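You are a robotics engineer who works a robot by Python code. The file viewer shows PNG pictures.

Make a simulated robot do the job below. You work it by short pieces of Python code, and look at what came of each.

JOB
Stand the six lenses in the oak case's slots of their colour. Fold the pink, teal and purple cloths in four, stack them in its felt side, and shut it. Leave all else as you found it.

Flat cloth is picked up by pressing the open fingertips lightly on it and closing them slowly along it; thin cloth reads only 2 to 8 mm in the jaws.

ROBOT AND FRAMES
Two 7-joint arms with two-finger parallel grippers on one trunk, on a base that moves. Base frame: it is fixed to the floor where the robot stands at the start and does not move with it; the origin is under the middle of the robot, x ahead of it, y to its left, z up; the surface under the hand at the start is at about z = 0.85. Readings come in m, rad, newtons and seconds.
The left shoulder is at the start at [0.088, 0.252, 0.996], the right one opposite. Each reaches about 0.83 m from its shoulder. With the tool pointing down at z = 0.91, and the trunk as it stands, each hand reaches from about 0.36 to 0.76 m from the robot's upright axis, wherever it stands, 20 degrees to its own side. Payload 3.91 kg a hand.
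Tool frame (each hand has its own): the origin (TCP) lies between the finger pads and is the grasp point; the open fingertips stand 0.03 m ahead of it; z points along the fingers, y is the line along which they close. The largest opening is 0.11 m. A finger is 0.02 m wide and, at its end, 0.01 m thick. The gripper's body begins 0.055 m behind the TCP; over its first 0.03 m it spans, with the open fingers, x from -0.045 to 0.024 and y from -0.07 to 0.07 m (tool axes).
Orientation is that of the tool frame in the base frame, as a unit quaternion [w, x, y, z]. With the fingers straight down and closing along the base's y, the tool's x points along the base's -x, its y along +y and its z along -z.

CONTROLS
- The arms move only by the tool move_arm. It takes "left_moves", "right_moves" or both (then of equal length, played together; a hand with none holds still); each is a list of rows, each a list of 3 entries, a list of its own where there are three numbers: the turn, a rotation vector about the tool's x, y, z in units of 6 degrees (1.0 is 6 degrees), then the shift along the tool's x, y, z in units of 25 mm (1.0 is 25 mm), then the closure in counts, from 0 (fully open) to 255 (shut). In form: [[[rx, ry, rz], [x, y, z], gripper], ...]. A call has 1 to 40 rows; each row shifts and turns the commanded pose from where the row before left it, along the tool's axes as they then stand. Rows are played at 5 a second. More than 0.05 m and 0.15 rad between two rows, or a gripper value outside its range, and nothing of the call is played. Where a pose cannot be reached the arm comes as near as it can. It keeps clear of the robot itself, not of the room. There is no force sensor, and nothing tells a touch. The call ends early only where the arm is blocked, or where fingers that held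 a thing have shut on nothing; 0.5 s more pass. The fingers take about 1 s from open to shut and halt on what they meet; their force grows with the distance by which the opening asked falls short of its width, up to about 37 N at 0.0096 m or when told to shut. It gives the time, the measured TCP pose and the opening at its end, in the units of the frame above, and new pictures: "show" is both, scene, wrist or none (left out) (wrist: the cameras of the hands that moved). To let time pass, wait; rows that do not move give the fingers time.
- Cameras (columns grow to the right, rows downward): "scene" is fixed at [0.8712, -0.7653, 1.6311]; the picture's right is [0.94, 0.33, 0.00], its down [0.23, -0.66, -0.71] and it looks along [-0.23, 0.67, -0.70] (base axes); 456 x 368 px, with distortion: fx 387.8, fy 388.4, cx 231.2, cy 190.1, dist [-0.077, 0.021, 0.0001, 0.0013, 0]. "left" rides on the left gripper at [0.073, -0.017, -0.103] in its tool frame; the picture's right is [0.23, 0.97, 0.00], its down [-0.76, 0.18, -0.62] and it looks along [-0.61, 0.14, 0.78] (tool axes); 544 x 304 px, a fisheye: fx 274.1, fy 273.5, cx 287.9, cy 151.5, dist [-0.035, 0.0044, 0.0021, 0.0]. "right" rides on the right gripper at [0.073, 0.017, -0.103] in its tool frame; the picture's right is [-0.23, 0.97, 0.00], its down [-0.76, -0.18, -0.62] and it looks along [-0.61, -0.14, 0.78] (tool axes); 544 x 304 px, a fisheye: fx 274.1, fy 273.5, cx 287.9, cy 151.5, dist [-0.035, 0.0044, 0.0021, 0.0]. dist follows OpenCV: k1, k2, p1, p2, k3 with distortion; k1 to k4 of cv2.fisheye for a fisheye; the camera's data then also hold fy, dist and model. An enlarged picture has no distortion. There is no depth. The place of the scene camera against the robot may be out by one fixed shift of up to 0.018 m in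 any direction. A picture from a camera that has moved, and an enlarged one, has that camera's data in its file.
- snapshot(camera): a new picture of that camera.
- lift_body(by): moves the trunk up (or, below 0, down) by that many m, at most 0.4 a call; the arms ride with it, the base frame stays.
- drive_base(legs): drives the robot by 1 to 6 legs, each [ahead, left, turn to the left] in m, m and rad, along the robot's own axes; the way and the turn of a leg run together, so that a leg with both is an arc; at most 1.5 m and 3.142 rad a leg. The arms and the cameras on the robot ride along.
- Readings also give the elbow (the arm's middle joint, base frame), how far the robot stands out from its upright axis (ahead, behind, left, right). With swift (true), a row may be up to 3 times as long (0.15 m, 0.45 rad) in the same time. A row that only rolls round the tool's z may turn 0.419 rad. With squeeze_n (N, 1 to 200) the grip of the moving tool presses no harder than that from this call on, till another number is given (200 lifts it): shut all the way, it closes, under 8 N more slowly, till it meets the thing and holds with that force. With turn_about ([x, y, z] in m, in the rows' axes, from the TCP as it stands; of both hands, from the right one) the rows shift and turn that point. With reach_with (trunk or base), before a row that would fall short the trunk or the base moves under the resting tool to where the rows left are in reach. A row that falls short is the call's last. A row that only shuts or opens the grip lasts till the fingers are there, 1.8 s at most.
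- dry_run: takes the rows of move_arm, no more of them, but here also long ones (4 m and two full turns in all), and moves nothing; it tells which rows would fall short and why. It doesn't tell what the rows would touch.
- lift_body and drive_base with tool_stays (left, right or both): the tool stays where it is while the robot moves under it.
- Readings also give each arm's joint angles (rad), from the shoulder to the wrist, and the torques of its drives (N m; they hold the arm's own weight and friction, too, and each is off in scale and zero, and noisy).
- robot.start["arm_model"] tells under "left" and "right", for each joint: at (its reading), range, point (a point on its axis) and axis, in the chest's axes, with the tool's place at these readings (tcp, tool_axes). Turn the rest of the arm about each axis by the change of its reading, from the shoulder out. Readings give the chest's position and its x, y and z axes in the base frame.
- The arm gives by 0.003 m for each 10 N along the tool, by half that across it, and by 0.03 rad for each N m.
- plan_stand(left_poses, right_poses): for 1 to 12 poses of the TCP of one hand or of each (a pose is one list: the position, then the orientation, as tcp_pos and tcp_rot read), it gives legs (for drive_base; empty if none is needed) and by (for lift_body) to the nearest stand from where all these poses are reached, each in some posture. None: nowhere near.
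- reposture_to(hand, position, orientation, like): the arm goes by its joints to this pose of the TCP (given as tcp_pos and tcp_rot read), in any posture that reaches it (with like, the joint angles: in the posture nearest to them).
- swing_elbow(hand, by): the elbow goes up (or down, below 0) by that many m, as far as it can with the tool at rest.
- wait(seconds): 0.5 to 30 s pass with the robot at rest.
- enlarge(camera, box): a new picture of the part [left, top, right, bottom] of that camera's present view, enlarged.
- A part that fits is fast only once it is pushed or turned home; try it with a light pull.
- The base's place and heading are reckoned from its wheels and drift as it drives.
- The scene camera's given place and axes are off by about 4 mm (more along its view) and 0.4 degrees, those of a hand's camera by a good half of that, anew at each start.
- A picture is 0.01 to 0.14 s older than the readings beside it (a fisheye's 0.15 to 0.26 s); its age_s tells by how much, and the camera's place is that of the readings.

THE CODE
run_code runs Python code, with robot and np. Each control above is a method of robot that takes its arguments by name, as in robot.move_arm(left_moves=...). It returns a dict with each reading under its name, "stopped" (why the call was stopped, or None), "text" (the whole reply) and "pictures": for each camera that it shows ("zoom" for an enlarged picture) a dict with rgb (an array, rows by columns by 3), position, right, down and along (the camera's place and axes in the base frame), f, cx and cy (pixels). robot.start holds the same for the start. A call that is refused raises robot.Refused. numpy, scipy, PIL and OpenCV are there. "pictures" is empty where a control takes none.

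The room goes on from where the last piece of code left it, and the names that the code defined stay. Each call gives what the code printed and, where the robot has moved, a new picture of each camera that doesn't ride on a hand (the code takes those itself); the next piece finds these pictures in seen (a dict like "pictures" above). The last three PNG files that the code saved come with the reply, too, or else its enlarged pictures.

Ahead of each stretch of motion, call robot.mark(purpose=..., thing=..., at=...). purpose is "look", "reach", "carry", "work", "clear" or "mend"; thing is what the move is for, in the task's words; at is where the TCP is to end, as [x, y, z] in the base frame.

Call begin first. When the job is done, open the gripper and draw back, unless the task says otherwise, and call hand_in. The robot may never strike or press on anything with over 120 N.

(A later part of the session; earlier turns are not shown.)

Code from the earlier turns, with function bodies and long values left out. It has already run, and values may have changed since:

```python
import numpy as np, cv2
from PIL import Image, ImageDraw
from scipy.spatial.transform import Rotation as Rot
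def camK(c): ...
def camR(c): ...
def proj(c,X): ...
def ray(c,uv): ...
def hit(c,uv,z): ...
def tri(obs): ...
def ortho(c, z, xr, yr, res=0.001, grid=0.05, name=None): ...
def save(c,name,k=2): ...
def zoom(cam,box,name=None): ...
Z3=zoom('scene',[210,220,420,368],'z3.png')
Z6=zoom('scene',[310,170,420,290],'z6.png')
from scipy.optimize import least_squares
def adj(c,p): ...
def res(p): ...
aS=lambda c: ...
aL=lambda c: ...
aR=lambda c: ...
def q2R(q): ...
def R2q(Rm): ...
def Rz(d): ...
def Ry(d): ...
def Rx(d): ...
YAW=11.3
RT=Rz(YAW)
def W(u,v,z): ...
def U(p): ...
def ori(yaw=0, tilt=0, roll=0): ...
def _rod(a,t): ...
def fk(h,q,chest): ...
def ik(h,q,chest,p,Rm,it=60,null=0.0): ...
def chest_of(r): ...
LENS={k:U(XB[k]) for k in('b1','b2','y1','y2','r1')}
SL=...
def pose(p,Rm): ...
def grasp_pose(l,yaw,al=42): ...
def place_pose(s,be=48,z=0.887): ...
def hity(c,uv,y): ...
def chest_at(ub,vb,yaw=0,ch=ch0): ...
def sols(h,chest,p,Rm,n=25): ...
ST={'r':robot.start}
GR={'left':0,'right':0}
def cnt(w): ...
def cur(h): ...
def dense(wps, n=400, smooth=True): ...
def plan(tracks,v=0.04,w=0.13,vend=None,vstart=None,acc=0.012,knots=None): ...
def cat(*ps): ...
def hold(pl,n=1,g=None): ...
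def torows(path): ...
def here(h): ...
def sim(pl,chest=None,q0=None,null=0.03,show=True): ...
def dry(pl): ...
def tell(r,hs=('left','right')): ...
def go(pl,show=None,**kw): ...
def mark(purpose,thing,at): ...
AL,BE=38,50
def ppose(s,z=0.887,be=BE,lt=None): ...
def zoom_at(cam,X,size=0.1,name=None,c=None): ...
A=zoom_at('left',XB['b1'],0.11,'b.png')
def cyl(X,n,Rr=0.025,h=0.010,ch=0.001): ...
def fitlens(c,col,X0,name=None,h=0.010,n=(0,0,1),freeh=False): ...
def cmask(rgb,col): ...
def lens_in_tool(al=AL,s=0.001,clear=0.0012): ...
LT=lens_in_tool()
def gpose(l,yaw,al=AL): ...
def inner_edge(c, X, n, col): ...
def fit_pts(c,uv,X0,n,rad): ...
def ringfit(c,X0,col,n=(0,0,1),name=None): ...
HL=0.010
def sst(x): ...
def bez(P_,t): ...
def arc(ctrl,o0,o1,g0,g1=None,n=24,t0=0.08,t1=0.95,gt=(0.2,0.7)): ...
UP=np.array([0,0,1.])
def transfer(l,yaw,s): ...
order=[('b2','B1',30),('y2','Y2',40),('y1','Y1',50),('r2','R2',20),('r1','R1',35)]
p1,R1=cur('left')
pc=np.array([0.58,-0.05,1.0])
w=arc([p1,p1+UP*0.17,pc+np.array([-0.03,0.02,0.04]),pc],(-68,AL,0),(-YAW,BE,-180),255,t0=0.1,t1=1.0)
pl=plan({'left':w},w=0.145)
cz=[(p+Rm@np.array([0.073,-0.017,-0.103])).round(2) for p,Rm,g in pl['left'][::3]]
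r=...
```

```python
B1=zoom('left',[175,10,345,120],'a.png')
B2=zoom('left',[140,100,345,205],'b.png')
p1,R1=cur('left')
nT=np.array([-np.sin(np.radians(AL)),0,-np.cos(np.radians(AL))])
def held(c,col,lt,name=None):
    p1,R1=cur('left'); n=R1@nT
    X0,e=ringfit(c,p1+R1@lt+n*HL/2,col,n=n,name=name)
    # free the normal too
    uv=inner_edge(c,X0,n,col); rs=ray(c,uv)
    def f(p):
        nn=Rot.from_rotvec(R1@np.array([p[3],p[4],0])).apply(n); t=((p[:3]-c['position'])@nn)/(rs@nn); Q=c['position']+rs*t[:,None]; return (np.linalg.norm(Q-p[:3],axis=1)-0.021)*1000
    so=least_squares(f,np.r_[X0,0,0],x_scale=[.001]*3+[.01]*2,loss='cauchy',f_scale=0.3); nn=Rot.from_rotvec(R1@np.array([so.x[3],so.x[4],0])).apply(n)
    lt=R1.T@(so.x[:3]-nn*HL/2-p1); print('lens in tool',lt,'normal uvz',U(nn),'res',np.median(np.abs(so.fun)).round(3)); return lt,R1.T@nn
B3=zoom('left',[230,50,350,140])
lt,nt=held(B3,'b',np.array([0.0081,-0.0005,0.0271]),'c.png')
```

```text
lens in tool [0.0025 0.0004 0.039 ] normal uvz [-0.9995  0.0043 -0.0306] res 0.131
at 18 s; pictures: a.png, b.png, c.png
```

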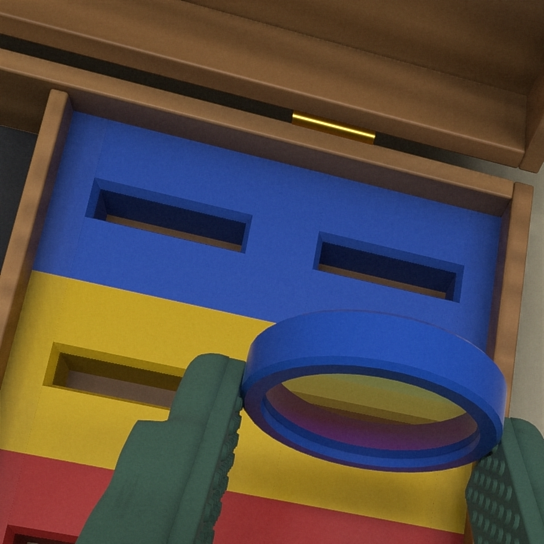

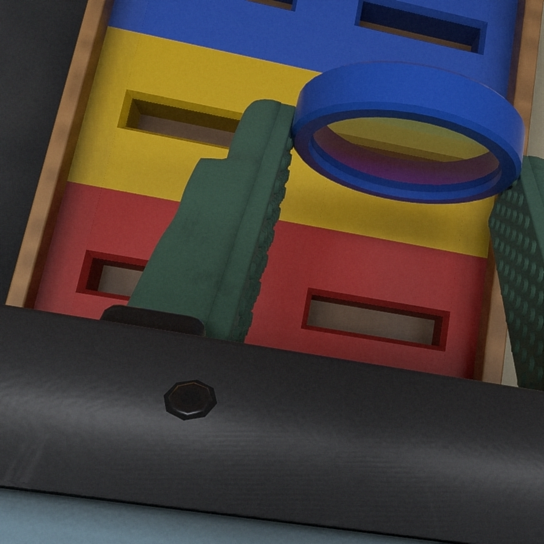

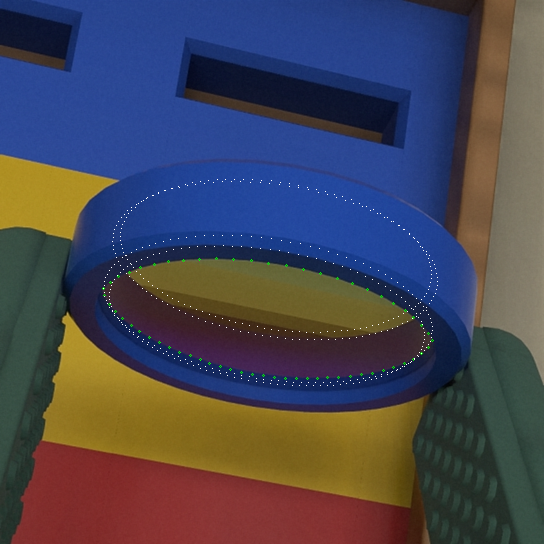

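```python
def overlay(c,Xs,name,col=(255,255,255)):
    im=np.ascontiguousarray(c['rgb'].copy())
    for u in proj(c,Xs):
        if np.all(np.abs(u)<5000): cv2.circle(im,(int(round(u[0])),int(round(u[1]))),0,col)
    Image.fromarray(im).save(name)
lt=np.array([0.0081,-0.0005,0.0271])
overlay(B3,cyl(p1+R1@lt,R1@nT,h=HL),'c.png')
def slot(c,uv,z=0.8703):
    q=U(hit(c,uv,z)); d=(q[1]-q[0]+q[2]-q[3])/2
    print(q.mean(0),'len',np.linalg.norm(d).round(4),'w',((np.linalg.norm(q[0]-q[3])+np.linalg.norm(q[1]-q[2]))/2).round(4),'yaw',np.degrees(np.arctan2(d[0],-d[1])).round(2)); return q.mean(0)
a=slot(B1,[(95,178),(253,215),(246,254),(86,217)]); b=slot(B1,[(320,232),(464,266),(459,303),(313,269)]); c_=slot(B2,[(309,289),(450,312),(445,351),(302,328)])
print(np.linalg.norm(a-b),np.linalg.norm(b-c_))
```

```text
[ 0.8066 -0.5792  0.8703] len 0.056 w 0.0158 yaw -0.56
[ 0.8056 -0.6595  0.8703] len 0.0554 w 0.0154 yaw -0.68
[ 0.6787 -0.6588  0.8703] len 0.0554 w 0.0152 yaw -0.25
0.08035992870041013 0.12690191154255714
at 18 s; pictures: c.png
```

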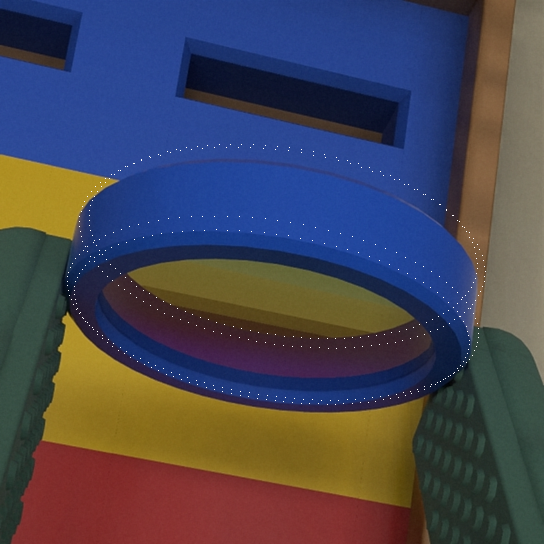

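```python
from scipy.optimize import minimize
from scipy.ndimage import map_coordinates
def edgefit(c,X0,n0,name=None,free_n=False,span=0.003):
    # X0: centre of the lens; n0: normal of the face seen
    img=c['rgb'].astype('f4'); img=np.log(img+12)
    n0=np.array(n0,float); n0/=np.linalg.norm(n0)
    view=c['position']-X0; a0=view-n0*(view@n0); a0/=np.linalg.norm(a0); b0=np.cross(n0,a0)
    tF=np.linspace(0,2*np.pi,90,endpoint=False); tN=np.linspace(-1.25,1.25,36); tB=np.linspace(1.7,2*np.pi-1.7,36)
    curves=[(0.021,HL/2,tF),(0.024,HL/2,tN),(0.025,HL/2-0.001,tN),(0.024,HL/2,tB),(0.025,-HL/2+0.001,tN)]
    def model(p):
        Rm=Rot.from_rotvec(a0*p[3]*0.02+b0*p[4]*0.02).as_matrix() if free_n else np.eye(3); a,b,n=Rm@a0,Rm@b0,Rm@n0; X=X0+p[:3]*0.001
        f=lambda d:np.concatenate([X+n*z+r*(np.outer(np.cos(t+d),a)+np.outer(np.sin(t+d),b)) for r,z,t in curves])
        u=proj(c,f(0)); tg=proj(c,f(0.01))-u; tg/=np.linalg.norm(tg,axis=1)[:,None]+1e-9; return u,np.stack([-tg[:,1],tg[:,0]],1),n
    best=None
    def score(p,G):
        u,nn,_=model(p); co=[u[:,1],u[:,0]]
        v=sum((map_coordinates(G[0][...,k],co,order=1)*nn[:,0]+map_coordinates(G[1][...,k],co,order=1)*nn[:,1])**2 for k in range(3))
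        return -np.mean(v**0.25)
    Gs=[]
    for sg in(2.0,1.0):
        b=cv2.GaussianBlur(img,(0,0),sg); Gs.append((np.gradient(b,axis=1),np.gradient(b,axis=0)))
    vd=-view/np.linalg.norm(view); e1=b0; e2=np.cross(vd,e1); k=span*1000
    st=[np.r_[e1*i+e2*j+vd*d,0,0] for i in np.arange(-k,k+.1,0.75) for j in np.arange(-k,k+.1,0.5) for d in(-3,0,3)]
    sc=[score(p,Gs[0]) for p in st]
    for i in np.argsort(sc)[:4]:
        p=st[i]
        for G in Gs: so=minimize(score,p,args=(G,),method='Nelder-Mead',options=dict(initial_simplex=np.vstack([p,p+np.eye(5)*0.5]),xatol=0.02,fatol=1e-5)); p=so.x
        if best is None or so.fun<best[0]: best=(so.fun,p)
    u,_,n=model(best[1])
    if name:
        im=np.ascontiguousarray(c['rgb'].copy())
        for q in u: cv2.circle(im,(int(round(q[0])),int(round(q[1]))),0,(255,255,255))
        Image.fromarray(im).save(name)
    return X0+best[1][:3]*0.001,n,round(-best[0],3)
def held(c,lt,name=None,nt=nT):
    p1,R1=cur('left'); X,n,s=edgefit(c,p1+R1@lt,R1@nt,name,free_n=True)
    print('lens in tool',R1.T@(X-p1),'normal uvz',U(n),'score',s); return R1.T@(X-p1),R1.T@n
lt,nt=held(B3,lt,'c.png')
X,n,s=edgefit(A,W(0.4209,-0.0848,0.8501),(0,0,1),'a.png'); print(U(X),s)
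```

```text
lens in tool [ 0.0064 -0.0008  0.0273] normal uvz [-0.9993  0.0124  0.0364] score 0.468
[ 0.4206 -0.0844  0.8503] 0.519
at 18 s; pictures: c.png, a.png
```

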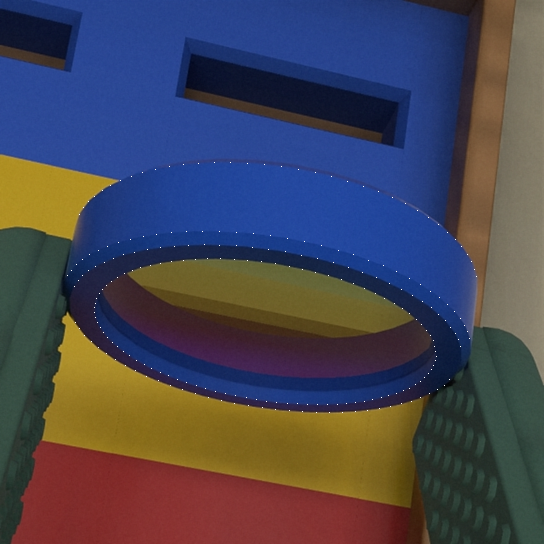

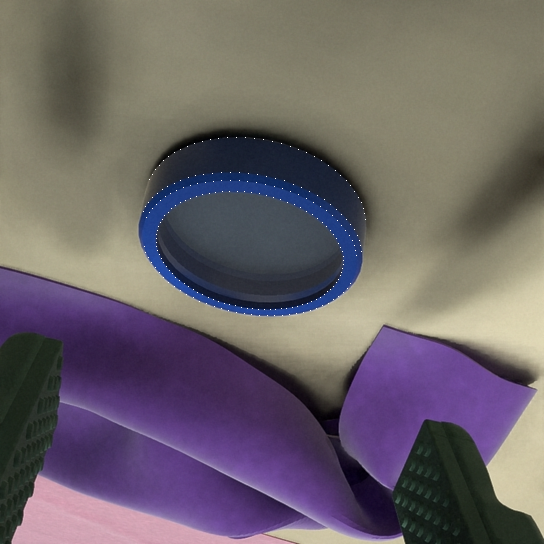

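```python
print('right wall inner/outer',U(hit(B1,[(515,183),(533,186)],0.8815)),'foam edge',U(hit(B1,[(503,215),(488,350),(73,110),(33,270)],0.8703)))
print('divider',U(hit(B1,[(52,90),(68,93)],0.8795)))
SLn={'B1':(0.8066,-0.5792),'B2':(0.8056,-0.6595),'Y1':(0.7432,-0.5787),'Y2':(0.7422,-0.6592),'R1':(0.6797,-0.5784),'R2':(0.6787,-0.6588)}
def ppose(s,z=0.888,be=BE,lt=LT,yaw=-0.4):
    Rm=ori(yaw,be,180); return W(s[0],s[1],z)-Rm@lt,Rm
q,Rq=ppose((0.8056,-0.6575),0.908,lt=lt,be=51)
p1,R1=cur('left')
pl=plan({'left':[here('left'),(q+np.array([0,0,0.035])-RT[:,0]*0.015,Rq,255),(q,Rq,255)]},v=0.03); sim(pl)
r=go(pl)
C=zoom('left',[215,40,365,190],'a.png')
```

```text
right wall inner/outer [[ 0.8441 -0.7002  0.8815]
 [ 0.8447 -0.7073  0.8815]] foam edge [[ 0.8383 -0.7002  0.8703]
 [ 0.7812 -0.7003  0.8703]
 [ 0.8392 -0.5384  0.8703]
 [ 0.7753 -0.5386  0.8703]]
divider [[ 0.8379 -0.5336  0.8795]
 [ 0.8382 -0.5389  0.8795]]
left n 7 maxerr 0.0 min elbow z 1.024 min margin 0.29 q [ 2.26  0.01 -1.54  1.3  -2.38  1.38  1.36]
left uvz [ 0.7802 -0.6588  0.92  ] w 0.0488 elbow [ 0.52 -0.37  1.  ] q [ 2.19  0.   -1.45  1.29 -2.46  1.44  1.3 ]
t 19.6 stopped None
 err left [-0.0001 -0.0006 -0.0002] [0.25 0.11 0.03]
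at 20 s; pictures: scene, a.png
```

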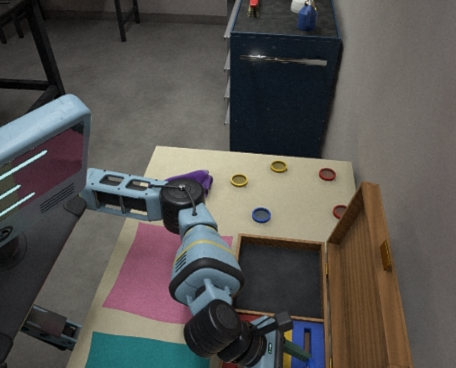

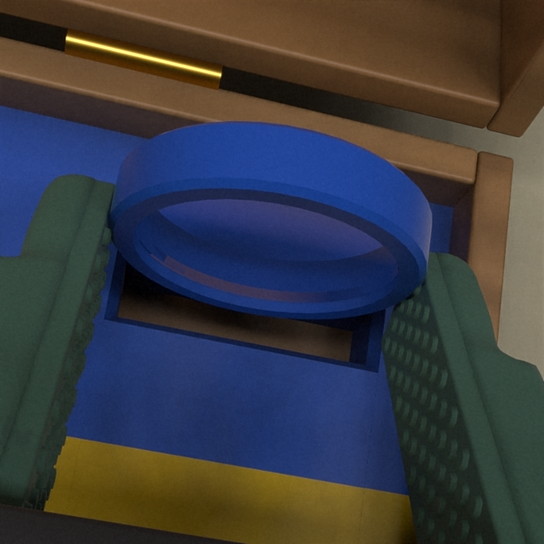

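```python
q_=U(hit(C,[(104,319),(377,372)],0.8703)); print(q_,np.linalg.norm(q_[0]-q_[1]))
print(U(tri([(C,(104,319)),(B1,(313,269))])[0]),U(tri([(C,(377,372)),(B1,(459,303))])[0]))
lt,nt=held(C,lt); p1,R1=cur('left'); print('lens',U(p1+R1@lt))
```

```text
[[ 0.7983 -0.6328  0.8703]
 [ 0.7977 -0.6879  0.8703]] 0.05510037343215575
[ 0.7983 -0.6322  0.8702] [ 0.7974 -0.6873  0.8709]
lens in tool [ 0.0067 -0.0013  0.0271] normal uvz [-0.9999  0.007   0.0139] score 0.43
lens [ 0.8055 -0.6576  0.9081]
at 20 s; pictures: none, as the robot has not moved
```

```python
q,Rq=ppose((0.8056,-0.6585),0.8885,lt=lt,be=51)
pl=plan({'left':[here('left'),(q,Rq,255)]},v=0.008,vend=0.003)
r=go(pl)
if not r['stopped'] and abs(cur('left')[0][2]-q[2])<0.003:
    mark('clear','blue lens',q)
    pl=hold({'left':[here('left')]},1,cnt(0.057)); r=go(pl)
C=zoom('left',[215,40,365,190],'a.png')
```

```text
left uvz [ 0.7809 -0.6595  0.9004] w 0.0488 elbow [ 0.52 -0.37  0.99] q [ 2.16  0.01 -1.46  1.3  -2.49  1.41  1.32]
t 20.6 stopped None
 err left [0.0006 0.0001 0.    ] [-0.35 -0.1  -0.01]
left uvz [ 0.7808 -0.6596  0.9003] w 0.0568 elbow [ 0.52 -0.37  0.99] q [ 2.16  0.01 -1.46  1.3  -2.49  1.41  1.32]
t 21.1 stopped None
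 err left [-0.0001 -0.0001 -0.0001] [0. 0. 0.]
at 21 s; pictures: scene, a.png
```

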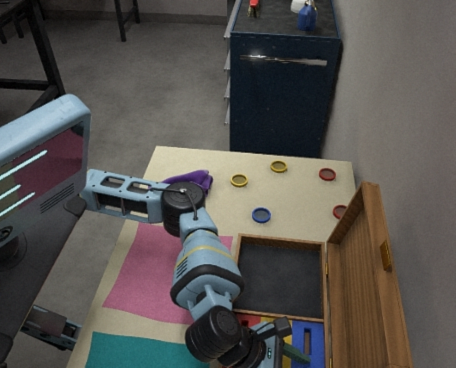

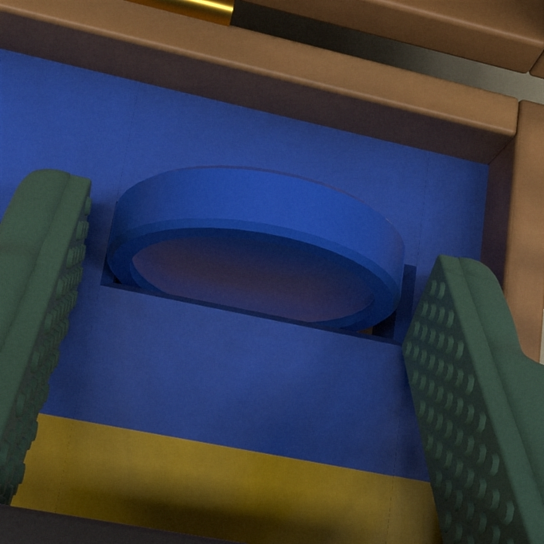

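```python
X,n,s=edgefit(C,W(0.8056,-0.659,0.876),-RT[:,0],free_n=True); print('placed',U(X),U(n),s)
def back_to(l,yaw,be=51):
    p1,R1=cur('left'); p,Rm=gpose((l[0],l[1],0.8508),yaw); pre=p-Rm[:,2]*0.02+UP*0.03
    w=arc([p1,p1+UP*0.13-R1[:,2]*0.03,pre+UP*0.13,pre],(-0.4,be,-180),(yaw,AL,0),GR['left'],cnt(0.072),t0=0.12,t1=0.92,gt=(0.25,0.6))
    w[0]=here('left'); return plan({'left':w},w=0.145),p
def lowest(pl,h='left'):
    sg=-1 if h=='left' else 1
    pts_=np.array([(0.085,sg*0.017,-0.103),(0.073,sg*0.017,-0.09),(-0.045,0.07,-0.055),(-0.045,-0.07,-0.055),(0.024,0.07,-0.055),(0.024,-0.07,-0.055),(0.01,0.045,0.03),(0.01,-0.045,0.03),(-0.01,0.045,0.03),(-0.01,-0.045,0.03)])
    for p,Rm,g in pl[h][::2]:
        Q=U(p+pts_@Rm.T); print(U(p).round(3),'cam z',Q[:2,2].min().round(3),'body z',Q[2:6,2].min().round(3),'tip z',Q[6:,2].min().round(3),'max u',Q[:,0].max().round(3))
pl,pg=back_to(LENS['b2']+[-0.003,0,0],15); sim(pl); dry(pl); lowest(pl)
```

```text
placed [ 0.8062 -0.6587  0.876 ] [-1.      0.0074 -0.0025] 0.298
left n 25 maxerr 0.0 min elbow z 1.001 min margin 0.39 q [ 2.36  1.17 -1.53  2.07 -2.04  1.44 -1.96]
DRY 25 rows: every row is in reach
[ 0.781 -0.66   0.9  ] cam z 1.014 body z 0.899 tip z 0.873 max u 0.811
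[ 0.773 -0.65   0.937] cam z 1.05 body z 0.936 tip z 0.91 max u 0.803
[ 0.758 -0.611  0.976] cam z 1.091 body z 0.965 tip z 0.941 max u 0.794
[ 0.746 -0.571  0.995] cam z 1.108 body z 0.975 tip z 0.951 max u 0.789
[ 0.736 -0.531  1.006] cam z 1.112 body z 0.983 tip z 0.956 max u 0.783
[ 0.725 -0.492  1.013] cam z 1.108 body z 0.992 tip z 0.96 max u 0.777
[ 0.716 -0.453  1.016] cam z 1.097 body z 1.002 tip z 0.962 max u 0.77
[ 0.706 -0.414  1.016] cam z 1.083 body z 1.005 tip z 0.962 max u 0.76
[ 0.697 -0.375  1.012] cam z 1.065 body z 1.003 tip z 0.96 max u 0.752
[ 0.689 -0.337  1.005] cam z 1.046 body z 1.003 tip z 0.957 max u 0.741
[ 0.68  -0.301  0.992] cam z 1.024 body z 1.001 tip z 0.95 max u 0.728
[ 0.672 -0.265  0.97 ] cam z 0.997 body z 0.992 tip z 0.936 max u 0.714
[ 0.667 -0.243  0.933] cam z 0.959 body z 0.961 tip z 0.903 max u 0.704
at 21 s; pictures: scene
```

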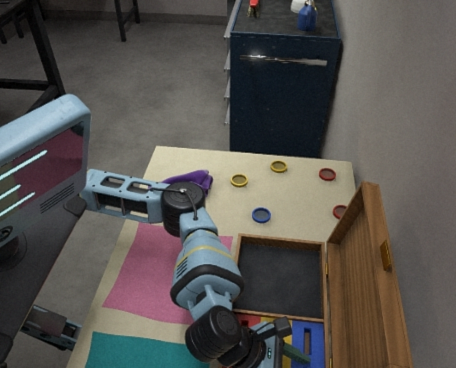

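```python
def back_to(l,yaw,be=51):
    p1,R1=cur('left'); p,Rm=gpose((l[0],l[1],0.8508),yaw); pre=p-Rm[:,2]*0.02+UP*0.03
    p2=p1+UP*0.022-RT[:,0]*0.008
    w=arc([p2,p2+UP*0.11-RT[:,0]*0.035,pre+UP*0.13,pre],(-0.4,be,-180),(yaw,AL,0),GR['left'],cnt(0.072),t0=0.08,t1=0.92,gt=(0.2,0.6))
    return plan({'left':[here('left')]+w},w=0.145),p
def look_lens(l,name='a.png'):
    X0=W(l[0],l[1],0.8508); c=zoom_at('left',X0,0.10); X,n,s=edgefit(c,X0,(0,0,1),name,span=0.008); print('lens at',U(X),s); return U(X)
pl,pg=back_to(LENS['b2']+[-0.003,0,0],15)
mark('reach','blue lens',pg); r=go(pl)
lb=look_lens(LENS['b2']+[-0.003,0,0])
```

```text
left uvz [ 0.6674 -0.2422  0.9235] w 0.0729 elbow [ 0.34 -0.05  1.05] q [ 2.56  1.16 -1.78  2.07 -2.    1.36 -1.92]
t 26.6 stopped None
 err left [ 0.0002 -0.0002  0.0009] [ 0.05 -0.08 -0.13]
lens at [ 0.6941 -0.2393  0.8492] 0.451
at 27 s; pictures: scene, a.png
```

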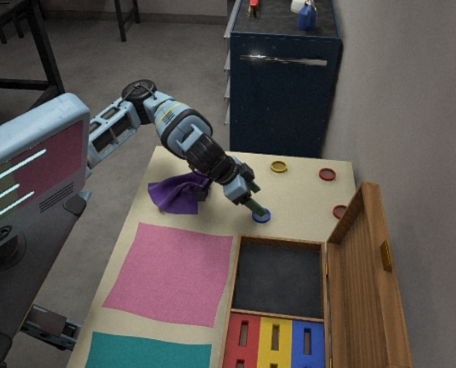

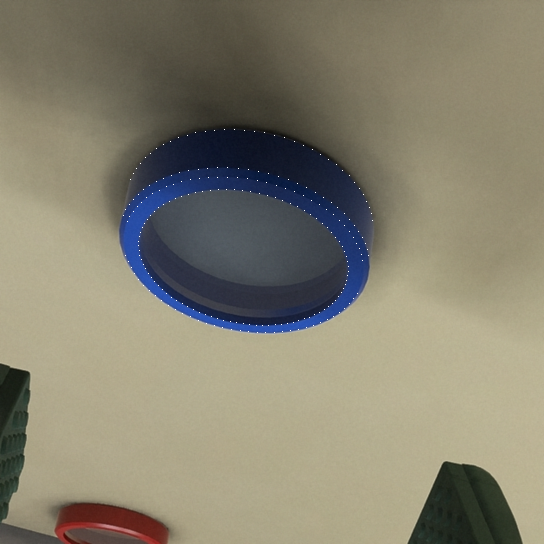

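```python
def lens_in_tool(al=AL,s=0.0005,hh=0.0033):
    a=np.radians(al); return np.array([0.01,0,0.03])+hh*np.array([-np.sin(a),0,-np.cos(a)])+s*np.array([-np.cos(a),0,np.sin(a)])
def grasp_lens(l,yaw):
    p,Rm=gpose(l,yaw); p=p+Rm[:,1]*0.0008; g=GR['left']
    pl=plan({'left':[here('left'),(p+UP*0.015-Rm[:,2]*0.003,Rm,g),(p,Rm,g)]},v=0.015,vend=0.003)
    r=go(hold(pl,1,255),squeeze_n=18); return 0.046<r['left_grip_width']<0.052 and not r['stopped']
def carry_plan(yaw,s,ctrl1=None):
    p1,R1=cur('left'); q,Rq=ppose(s,0.908,lt=np.array([0.0068,-0.001,0.0272]),be=51)
    w=arc([p1,p1+UP*0.17+(0 if ctrl1 is None else ctrl1),q+UP*0.15-RT[:,0]*0.03,q],(yaw,AL,0),(-0.4,51,-180),255,t0=0.1,t1=0.9)
    w[0]=here('left'); return plan({'left':w},w=0.145),q
def look_slot(s,name='b.png'):
    c=zoom('left',[215,40,365,190]); lt,nt=held(c,np.array([0.0068,-0.001,0.0272]),name); p1,R1=cur('left'); print('lens',U(p1+R1@lt))
    im=np.array(Image.open(name))
    for du,dv in((-1,-1),(-1,1),(1,1),(1,-1)):
        u=proj(c,W(s[0]+du*0.0076+dv*0.0002,s[1]+dv*0.0277,0.8703))[0]; cv2.circle(im,(int(round(u[0])),int(round(u[1]))),2,(0,255,0),-1); print(u.round(0),end=' ')
    Image.fromarray(im).save(name); return c,lt,nt
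if grasp_lens(lb,15):
    pl,q=carry_plan(15,(0.8066,-0.5805)); sim(pl); d=dry(pl)
    if 'every row' in d['text']:
        mark('carry','blue lens',q-UP*0.02); go(pl); C,lt,nt=look_slot(SLn['B1'])
```

```text
left uvz [ 0.6827 -0.2415  0.8771] w 0.0488 elbow [ 0.35 -0.05  1.04] q [ 2.45  1.14 -1.8   2.03 -2.1   1.28 -1.88]
t 29.4 stopped None
 err left [-0.0004 -0.      0.0014] [0.28 0.04 0.22]
left n 25 maxerr 0.0 min elbow z 1.033 min margin 0.44 q [ 2.29  0.24 -1.59  1.51 -2.34  1.35  1.37]
DRY 25 rows: every row is in reach
left uvz [ 0.7806 -0.5814  0.9197] w 0.0488 elbow [ 0.52 -0.29  1.  ] q [ 2.19  0.24 -1.45  1.52 -2.44  1.42  1.3 ]
t 34.8 stopped None
 err left [-0.0006 -0.0001 -0.0001] [-0.29 -0.31 -0.37]
lens in tool [ 0.0065 -0.0012  0.0272] normal uvz [-0.9999  0.0137  0.0068] score 0.418
lens [ 0.8059 -0.5807  0.9078]
[357. 365.] [ 80. 313.] [ 94. 240.] [365. 294.]
at 35 s; pictures: scene, b.png
```

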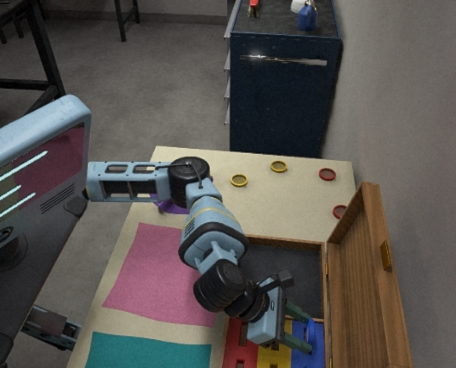

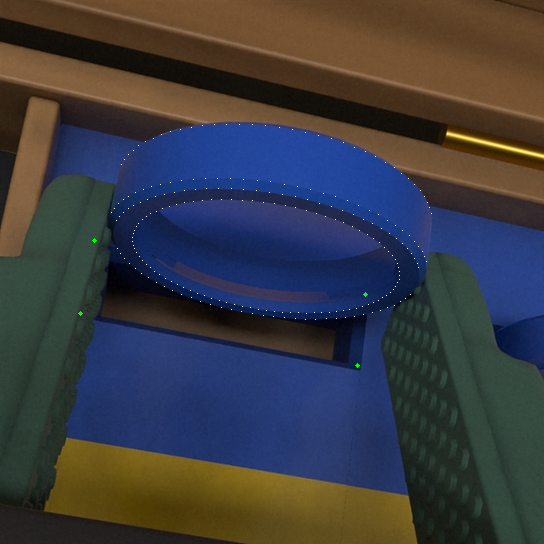

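```python
def insert(s,lt,thing):
    q,Rq=ppose(s,0.8885,lt=lt,be=51)
    r=go(plan({'left':[here('left'),(q,Rq,255)]},v=0.008,vend=0.003))
    if r['stopped'] or abs(cur('left')[0][2]-q[2])>0.003: print('NOT DOWN'); return False
    mark('clear',thing,q); go(hold({'left':[here('left')]},1,cnt(0.057)))
    c=zoom('left',[215,40,365,190]); X,n,sc=edgefit(c,W(s[0],s[1],0.876),-RT[:,0],'c.png',free_n=True); print('placed',U(X),U(n),sc)
    return abs(X[2]-0.876)<0.004
if insert((0.8058,-0.5805),lt,'blue lens'):
    l=LENS['y2']+[0.002,-0.003,0]; pl,pg=back_to(l,35); sim(pl); d=dry(pl)
    if 'every row' in d['text']:
        mark('reach','yellow lens',pg); go(pl); lb=look_lens(l)
```

```text
left uvz [ 0.7813 -0.5811  0.9015] w 0.0488 elbow [ 0.52 -0.29  0.99] q [ 2.16  0.24 -1.47  1.52 -2.46  1.41  1.31]
t 35.7 stopped None
 err left [0.0007 0.0004 0.001 ] [ 0.19  0.1  -0.13]
left uvz [ 0.7807 -0.5813  0.9   ] w 0.0568 elbow [ 0.52 -0.3   0.99] q [ 2.16  0.23 -1.47  1.52 -2.46  1.42  1.32]
t 36.3 stopped None
 err left [-0.0005 -0.0002 -0.0015] [0.   0.1  0.51]
placed [ 0.8081 -0.5797  0.8761] [-0.9998  0.0129  0.013 ] 0.33
left n 24 maxerr 0.0 min elbow z 0.999 min margin 0.41 q [ 2.34  1.25 -1.54  1.6  -2.07  1.36 -2.15]
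DRY 24 rows: every row is in reach
left uvz [ 0.7147 -0.0496  0.9223] w 0.0706 elbow [ 0.32 -0.04  1.04] q [ 2.51  1.24 -1.77  1.59 -2.02  1.3  -2.12]
t 41.5 stopped None
 err left [ 0.0015  0.0008 -0.0008] [ 0.    0.07 -0.09]
lens at [ 0.7311 -0.035   0.8471] 0.481
at 42 s; pictures: scene, c.png, a.png
```

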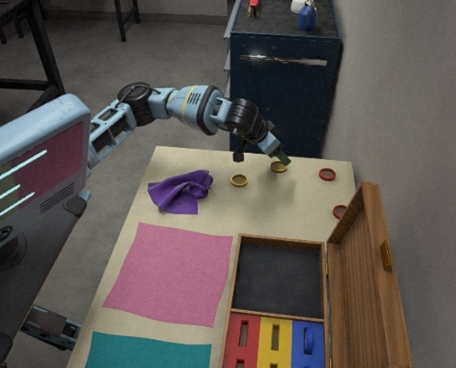

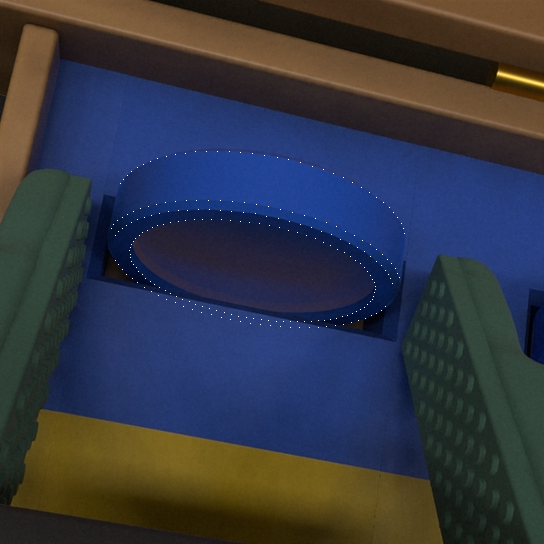

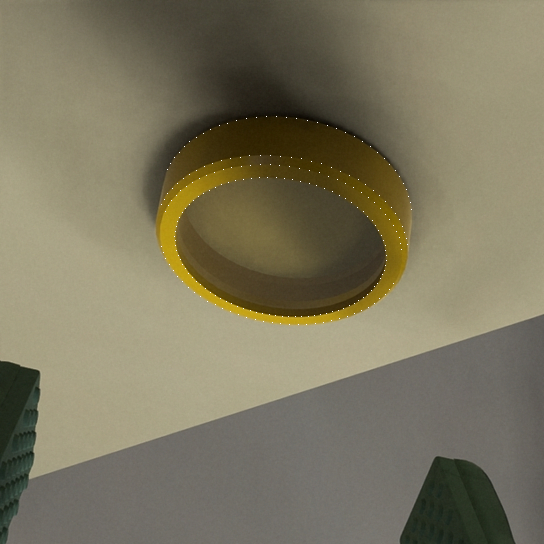

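```python
if grasp_lens(lb,35):
    pl,q=carry_plan(35,(0.7418,-0.6585)); sim(pl); d=dry(pl)
    if 'every row' in d['text']:
        mark('carry','yellow lens',q-UP*0.02); go(pl); C,lt,nt=look_slot(SLn['Y2'])
```

```text
left uvz [ 0.7207 -0.0414  0.8769] w 0.0488 elbow [ 0.33 -0.04  1.03] q [ 2.46  1.24 -1.83  1.57 -2.06  1.19 -2.08]
t 44.2 stopped None
 err left [-0.0009 -0.0007  0.0033] [0.46 0.1  0.07]
left n 24 maxerr 0.0 min elbow z 1.03 min margin 0.34 q [ 2.34  0.06 -1.63  1.56 -2.31  1.49  1.56]
DRY 24 rows: every row is in reach
left uvz [ 0.7161 -0.6588  0.9228] w 0.0488 elbow [ 0.52 -0.35  1.01] q [ 2.22  0.07 -1.48  1.57 -2.43  1.57  1.47]
t 49.3 stopped None
 err left [-0.0003  0.0005  0.003 ] [-0.65 -0.24 -0.16]
lens in tool [ 0.0061 -0.0011  0.0277] normal uvz [-0.9999  0.0113  0.0126] score 0.533
lens [ 0.7415 -0.658   0.9101]
[363. 370.] [ 93. 318.] [106. 246.] [371. 300.]
at 49 s; pictures: scene, b.png
```

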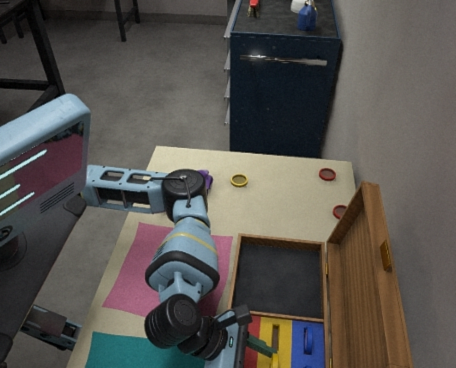

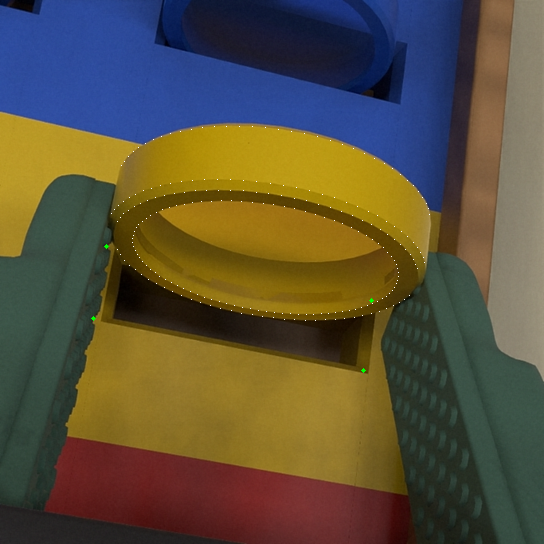

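```python
if insert((0.7419,-0.659),lt,'yellow lens'):
    l=LENS['y1']+[0.001,-0.002,0]; pl,pg=back_to(l,68); sim(pl); d=dry(pl)
    if 'every row' in d['text']:
        mark('reach','yellow lens',pg); go(pl); lb=look_lens(l)
```

```text
left uvz [ 0.7171 -0.6593  0.9022] w 0.0488 elbow [ 0.52 -0.35  1.  ] q [ 2.19  0.06 -1.51  1.57 -2.46  1.56  1.48]
t 50.2 stopped None
 err left [0.0006 0.0007 0.001 ] [-0.14 -0.19 -0.17]
left uvz [ 0.717  -0.6596  0.9019] w 0.0568 elbow [ 0.52 -0.35  1.  ] q [ 2.19  0.06 -1.51  1.56 -2.46  1.56  1.48]
t 51.0 stopped None
 err left [-0.0002 -0.0003 -0.0003] [ 0.49  0.3  -0.01]
placed [ 0.7447 -0.6602  0.8728] [-0.9991 -0.0035 -0.0429] 0.356
left n 22 maxerr 0.0 min elbow z 1.011 min margin 0.08 q [ 2.57  1.19 -1.8   1.99 -2.02  1.87 -1.27]
DRY 22 rows: every row is in reach
left uvz [ 0.6101 -0.1347  0.9197] w 0.072 elbow [ 0.33 -0.04  1.06] q [ 2.67  1.18 -1.93  2.   -1.99  1.83 -1.24]
t 56.0 stopped None
 err left [-0.0019 -0.0003 -0.0034] [-0.27  0.16  0.1 ]
lens at [ 0.6188 -0.1102  0.8496] 0.498
at 56 s; pictures: scene, c.png, a.png
```

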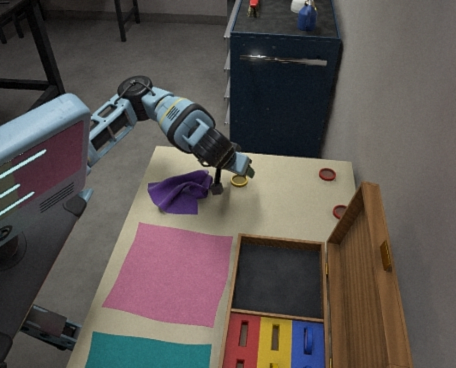

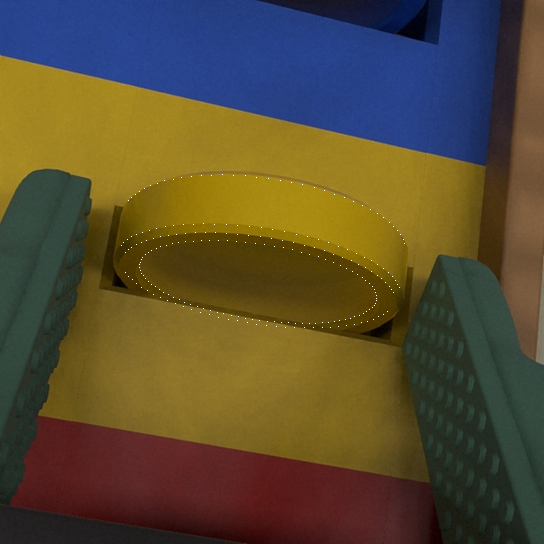

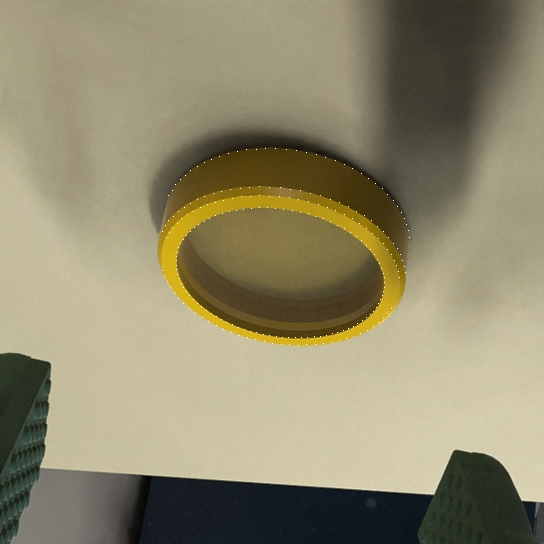

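```python
if grasp_lens(lb,68):
    pl,q=carry_plan(68,(0.7426,-0.5805)); sim(pl); d=dry(pl)
    if 'every row' in d['text']:
        mark('carry','yellow lens',q-UP*0.02); go(pl); C,lt,nt=look_slot((0.7426,-0.580))
```

```text
left uvz [ 0.6136 -0.1203  0.8782] w 0.049 elbow [ 0.33 -0.04  1.05] q [ 2.58  1.22 -1.96  2.   -2.08  1.74 -1.23]
t 58.5 stopped None
 err left [-0.0003 -0.0001  0.0021] [ 0.03 -0.21  0.07]
left n 22 maxerr 0.0 min elbow z 1.029 min margin 0.09 q [ 2.28  0.3  -1.55  1.77 -2.37  1.52  1.5 ]
DRY 22 rows: every row is in reach
left uvz [ 0.7175 -0.5807  0.9185] w 0.0488 elbow [ 0.52 -0.28  1.02] q [ 2.26  0.3  -1.54  1.77 -2.38  1.53  1.49]
t 63.4 stopped None
 err left [ 0.0004  0.0007 -0.0013] [-0.14 -0.08  0.35]
lens in tool [ 0.0067 -0.0011  0.0275] normal uvz [-0.9998  0.011   0.0172] score 0.525
lens [ 0.7431 -0.5796  0.9064]
[367. 369.] [ 89. 315.] [104. 241.] [375. 298.]
at 63 s; pictures: scene, b.png
```

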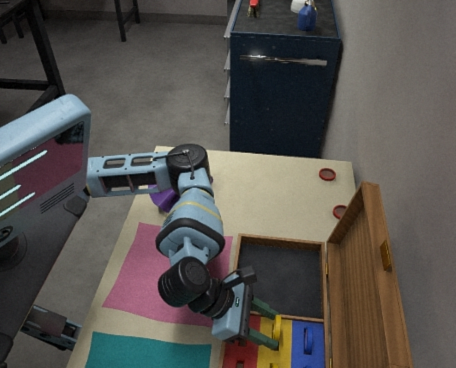

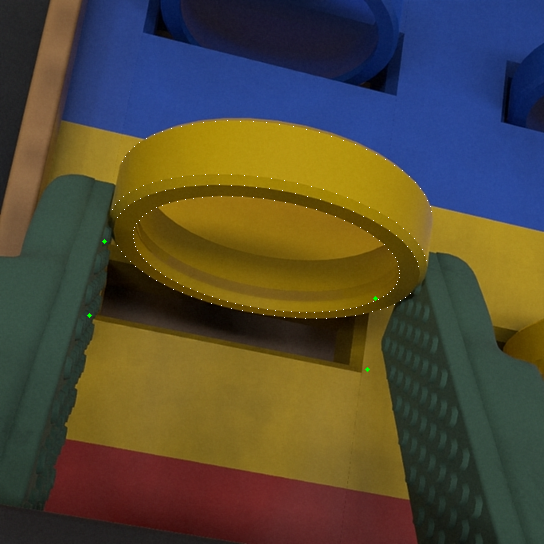

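```python
ok=insert((0.742,-0.580),lt,'yellow lens')
def hitv(c,uv,v):
    r=U(ray(c,uv)); o=U(c['position']); t=(v-o[1])/r[:,1]; return o+r*t[:,None]
print(hitv(aS(Z6),[(217,34),(269,45),(107,220)],-0.331))
print(hitv(aS(Z3),[(386,339),(443,349)],-0.705))
def hand_pts(h='left',w=0.11):
    sg=-1 if h=='left' else 1
    a=[(0.088,sg*0.017+dy,-0.103+dz) for dy in(-.013,.013) for dz in(-.02,.012)]+[(x,y,z) for x in(-0.045,0.024) for y in(-0.07,0.07) for z in(-0.055,-0.1)]+[(x,y,z) for x in(-.01,.01) for y in(-w/2-.012,w/2+.012) for z in(0.03,-0.01)]+[(0.05*np.cos(t),0.05*np.sin(t),z) for t in np.arange(0,6.28,0.785) for z in(-0.13,-0.2,-0.24)]
    return np.array(a)
def boxdist(pl,lo,hi,h='left'):
    ds=[]
    for p,Rm,g in pl[h]:
        Q=U(p+hand_pts(h,0.11*(1-g/255))@Rm.T); ds.append(np.linalg.norm(np.maximum(0,np.maximum(np.array(lo)-Q,Q-np.array(hi))),axis=1).min())
    return np.array(ds)
def back_to(l,yaw,be=51,c2=0):
    p1,R1=cur('left'); p,Rm=gpose((l[0],l[1],0.850),yaw); pre=p-Rm[:,2]*0.02+UP*0.03
    p2=p1+UP*0.022-RT[:,0]*0.008
    w=arc([p2,p2+UP*0.11-RT[:,0]*0.035,pre+UP*0.13+c2,pre],(-0.4,be,-180),(yaw,AL,0),GR['left'],cnt(0.072),t0=0.08,t1=0.92,gt=(0.2,0.6))
    return plan({'left':[here('left')]+w},w=0.145),p
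l=LENS['r2']+[0.0,-0.002,0]; pl,pg=back_to(l,5,c2=W(-0.16,0.08,0)); sim(pl); d=dry(pl)
LID=([0.845,-0.71,0.87],[0.95,-0.33,1.11]); print(boxdist(pl,*LID).round(3))
```

```text
left uvz [ 0.717  -0.5812  0.9012] w 0.0488 elbow [ 0.52 -0.28  1.02] q [ 2.24  0.3  -1.56  1.78 -2.41  1.52  1.5 ]
t 64.4 stopped None
 err left [ 0.0006 -0.0002  0.0006] [ 0.29  0.11 -0.33]
left uvz [ 0.7169 -0.5811  0.9011] w 0.0568 elbow [ 0.52 -0.28  1.02] q [ 2.24  0.3  -1.56  1.78 -2.41  1.52  1.5 ]
t 65.0 stopped None
 err left [-0.0001  0.     -0.0001] [0. 0. 0.]
placed [ 0.7455 -0.5806  0.8725] [-0.9993  0.0061 -0.0363] 0.381
[[ 0.8918 -0.331   1.0862]
 [ 0.9264 -0.331   1.0806]
 [ 0.8555 -0.331   0.8836]]
[[ 0.8856 -0.705   1.0998]
 [ 0.9203 -0.705   1.0964]]
left n 27 maxerr 0.0 min elbow z 1.021 min margin 0.29 q [ 2.33  0.69 -1.6   0.96 -1.78  1.07 -2.72]
DRY 27 rows: every row is in reach
[0.098 0.103 0.11  0.113 0.112 0.109 0.105 0.1   0.096 0.091 0.086 0.081 0.076 0.071 0.066 0.059 0.054 0.052 0.051 0.053 0.058 0.065 0.074 0.073
 0.071 0.065 0.06  0.055]
at 65 s; pictures: scene, c.png
```

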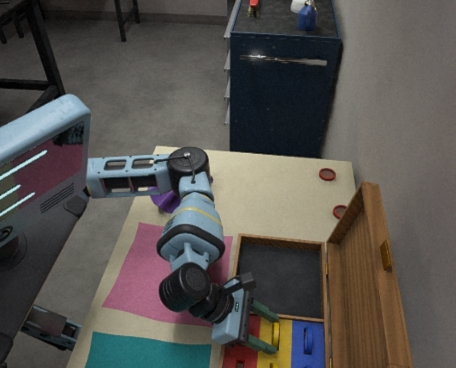

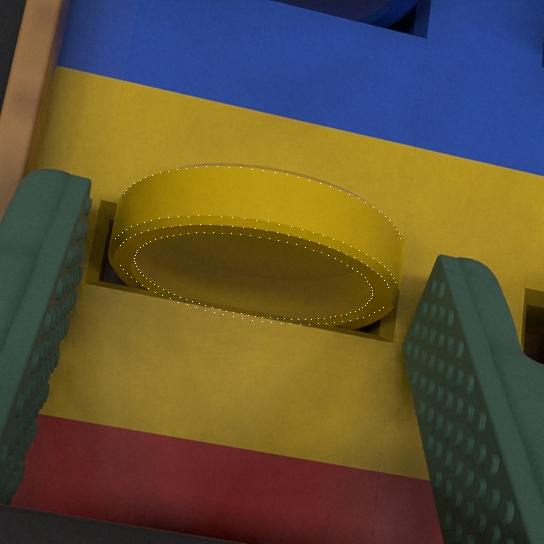

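```python
pl,pg=back_to(l,10,c2=W(-0.16,0.08,0)); print(boxdist(pl,*LID).min())
mark('reach','red lens',pg); go(pl); lb=look_lens(l)
```

```text
0.048885529636944536
left uvz [ 0.8814 -0.2025  0.9206] w 0.0715 elbow [ 0.46 -0.16  1.05] q [ 2.4   0.67 -1.77  0.97 -1.73  1.03 -2.58]
t 70.7 stopped None
 err left [-0.0005  0.0006 -0.0017] [-0.42 -0.09  0.13]
lens at [ 0.9094 -0.2016  0.8493] 0.463
at 71 s; pictures: scene, a.png
```

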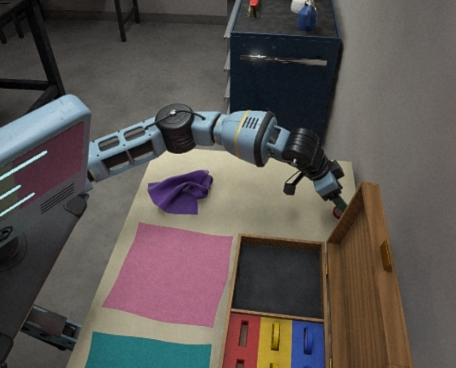

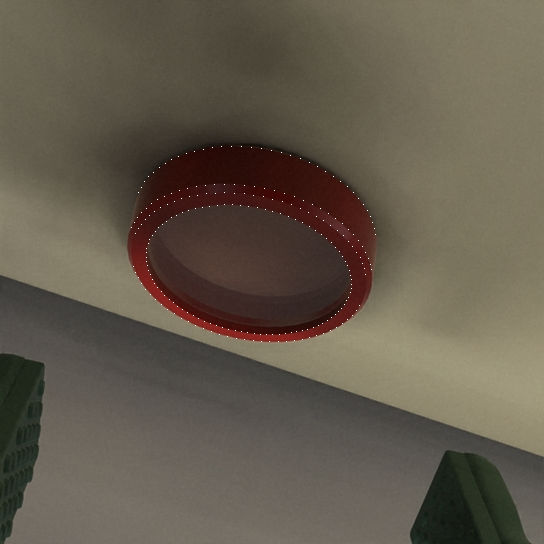

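```python
if grasp_lens(lb,10):
    pl,q=carry_plan(10,(0.6785,-0.6585),ctrl1=W(-0.12,0.06,0)); sim(pl); d=dry(pl); m=boxdist(pl,*LID).min(); print(m)
    if 'every row' in d['text'] and m>0.035:
        mark('carry','red lens',q-UP*0.02); go(pl); C,lt,nt=look_slot((0.6785,-0.660))
```

```text
left uvz [ 0.8977 -0.2025  0.8768] w 0.0488 elbow [ 0.48 -0.17  1.03] q [ 2.32  0.62 -1.77  0.87 -1.74  0.94 -2.61]
t 73.2 stopped None
 err left [-0.0006  0.0003  0.001 ] [ 0.17 -0.24 -0.04]
left n 26 maxerr 0.0 min elbow z 1.035 min margin 0.35 q [ 2.41  0.07 -1.66  1.78 -2.26  1.6   1.73]
DRY 26 rows: every row is in reach
0.04222096645115127
left uvz [ 0.6531 -0.659   0.9185] w 0.0488 elbow [ 0.52 -0.35  1.04] q [ 2.31  0.08 -1.57  1.78 -2.34  1.66  1.66]
t 78.8 stopped None
 err left [ 0.0001  0.0004 -0.0013] [-0.04  0.34 -0.22]
lens in tool [ 0.0066 -0.001   0.0276] normal uvz [-0.9996  0.0208  0.0173] score 0.493
lens [ 0.6787 -0.6583  0.9061]
[376. 368.] [ 98. 316.] [112. 242.] [383. 296.]
at 79 s; pictures: scene, b.png
```

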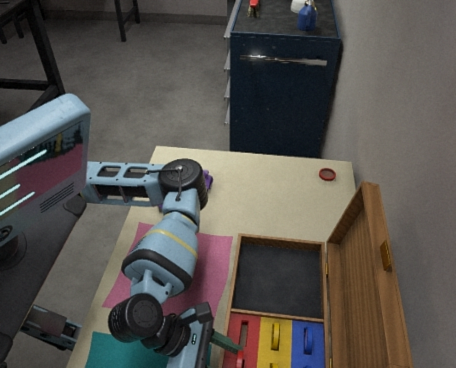

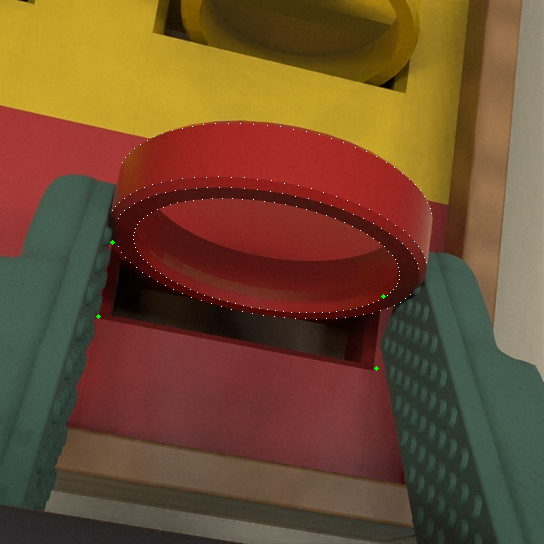

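```python
if insert((0.6784,-0.6587),lt,'red lens'):
    l=LENS['r1']+[0.003,-0.002,0]; pl,pg=back_to(l,35,c2=W(-0.10,0.0,0)); sim(pl); d=dry(pl); m=boxdist(pl,*LID).min(); print(m)
    if 'every row' in d['text'] and m>0.035:
        mark('reach','red lens',pg); go(pl); lb=look_lens(l)
```

```text
left uvz [ 0.6535 -0.6597  0.9013] w 0.0488 elbow [ 0.52 -0.35  1.03] q [ 2.28  0.07 -1.6   1.78 -2.37  1.66  1.69]
t 79.9 stopped None
 err left [ 0.0007 -0.0003  0.0006] [0.2  0.05 0.14]
left uvz [ 0.6536 -0.6599  0.9012] w 0.0568 elbow [ 0.52 -0.35  1.03] q [ 2.28  0.07 -1.6   1.78 -2.37  1.66  1.69]
t 80.7 stopped None
 err left [ 0.0001 -0.0001 -0.0001] [-0.    0.05 -0.01]
placed [ 0.6812 -0.6591  0.8721] [-0.9952  0.0037 -0.0974] 0.429
left n 24 maxerr 0.0 min elbow z 1.039 min margin 0.29 q [ 2.34  0.73 -1.64  0.78 -1.95  1.16 -2.4 ]
DRY 24 rows: every row is in reach
0.07229594016408192
left uvz [ 0.8571 -0.0641  0.9216] w 0.0708 elbow [ 0.45 -0.14  1.05] q [ 2.42  0.73 -1.83  0.79 -1.82  1.1  -2.38]
t 86.0 stopped None
 err left [-0.0008  0.0009 -0.0007] [-0.12 -0.02  0.02]
lens at [ 0.8759 -0.0513  0.8492] 0.47
at 86 s; pictures: scene, c.png, a.png
```

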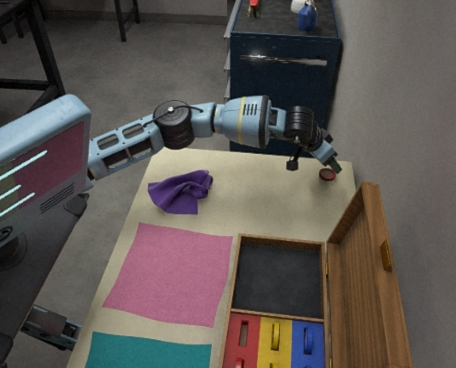

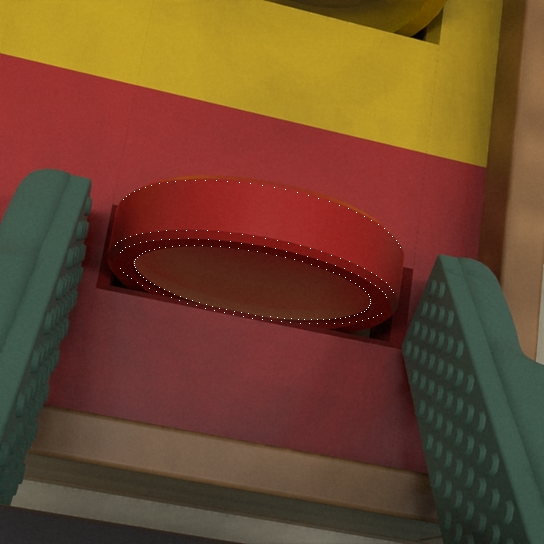

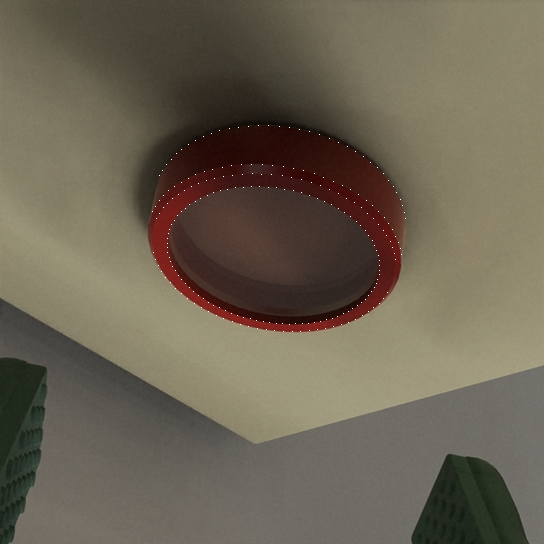

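```python
if grasp_lens(lb,35):
    pl,q=carry_plan(35,(0.6788,-0.580),ctrl1=W(-0.08,0.0,0)); sim(pl); d=dry(pl); m=boxdist(pl,*LID).min(); print(m)
    if 'every row' in d['text'] and m>0.035:
        mark('carry','red lens',q-UP*0.02); go(pl); C,lt,nt=look_slot((0.6788,-0.579))
```

```text
left uvz [ 0.8659 -0.0576  0.8772] w 0.0488 elbow [ 0.46 -0.15  1.03] q [ 2.33  0.7  -1.82  0.71 -1.82  1.02 -2.39]
t 88.6 stopped None
 err left [-0.0004 -0.0006  0.0015] [ 0.12 -0.04  0.07]
left n 24 maxerr 0.0 min elbow z 1.036 min margin 0.34 q [ 2.38  0.31 -1.64  1.99 -2.29  1.6   1.7 ]
DRY 24 rows: every row is in reach
0.08520240958263528
left uvz [ 0.6534 -0.5803  0.9193] w 0.0488 elbow [ 0.51 -0.27  1.04] q [ 2.31  0.31 -1.57  2.   -2.34  1.65  1.66]
t 93.8 stopped None
 err left [-0.      0.0005 -0.0005] [ 0.05 -0.07 -0.07]
lens in tool [ 0.0063 -0.0011  0.0275] normal uvz [-0.9998  0.0137  0.0135] score 0.47
lens [ 0.6787 -0.5794  0.9069]
[363. 367.] [ 86. 314.] [100. 241.] [371. 296.]
at 94 s; pictures: scene, b.png
```

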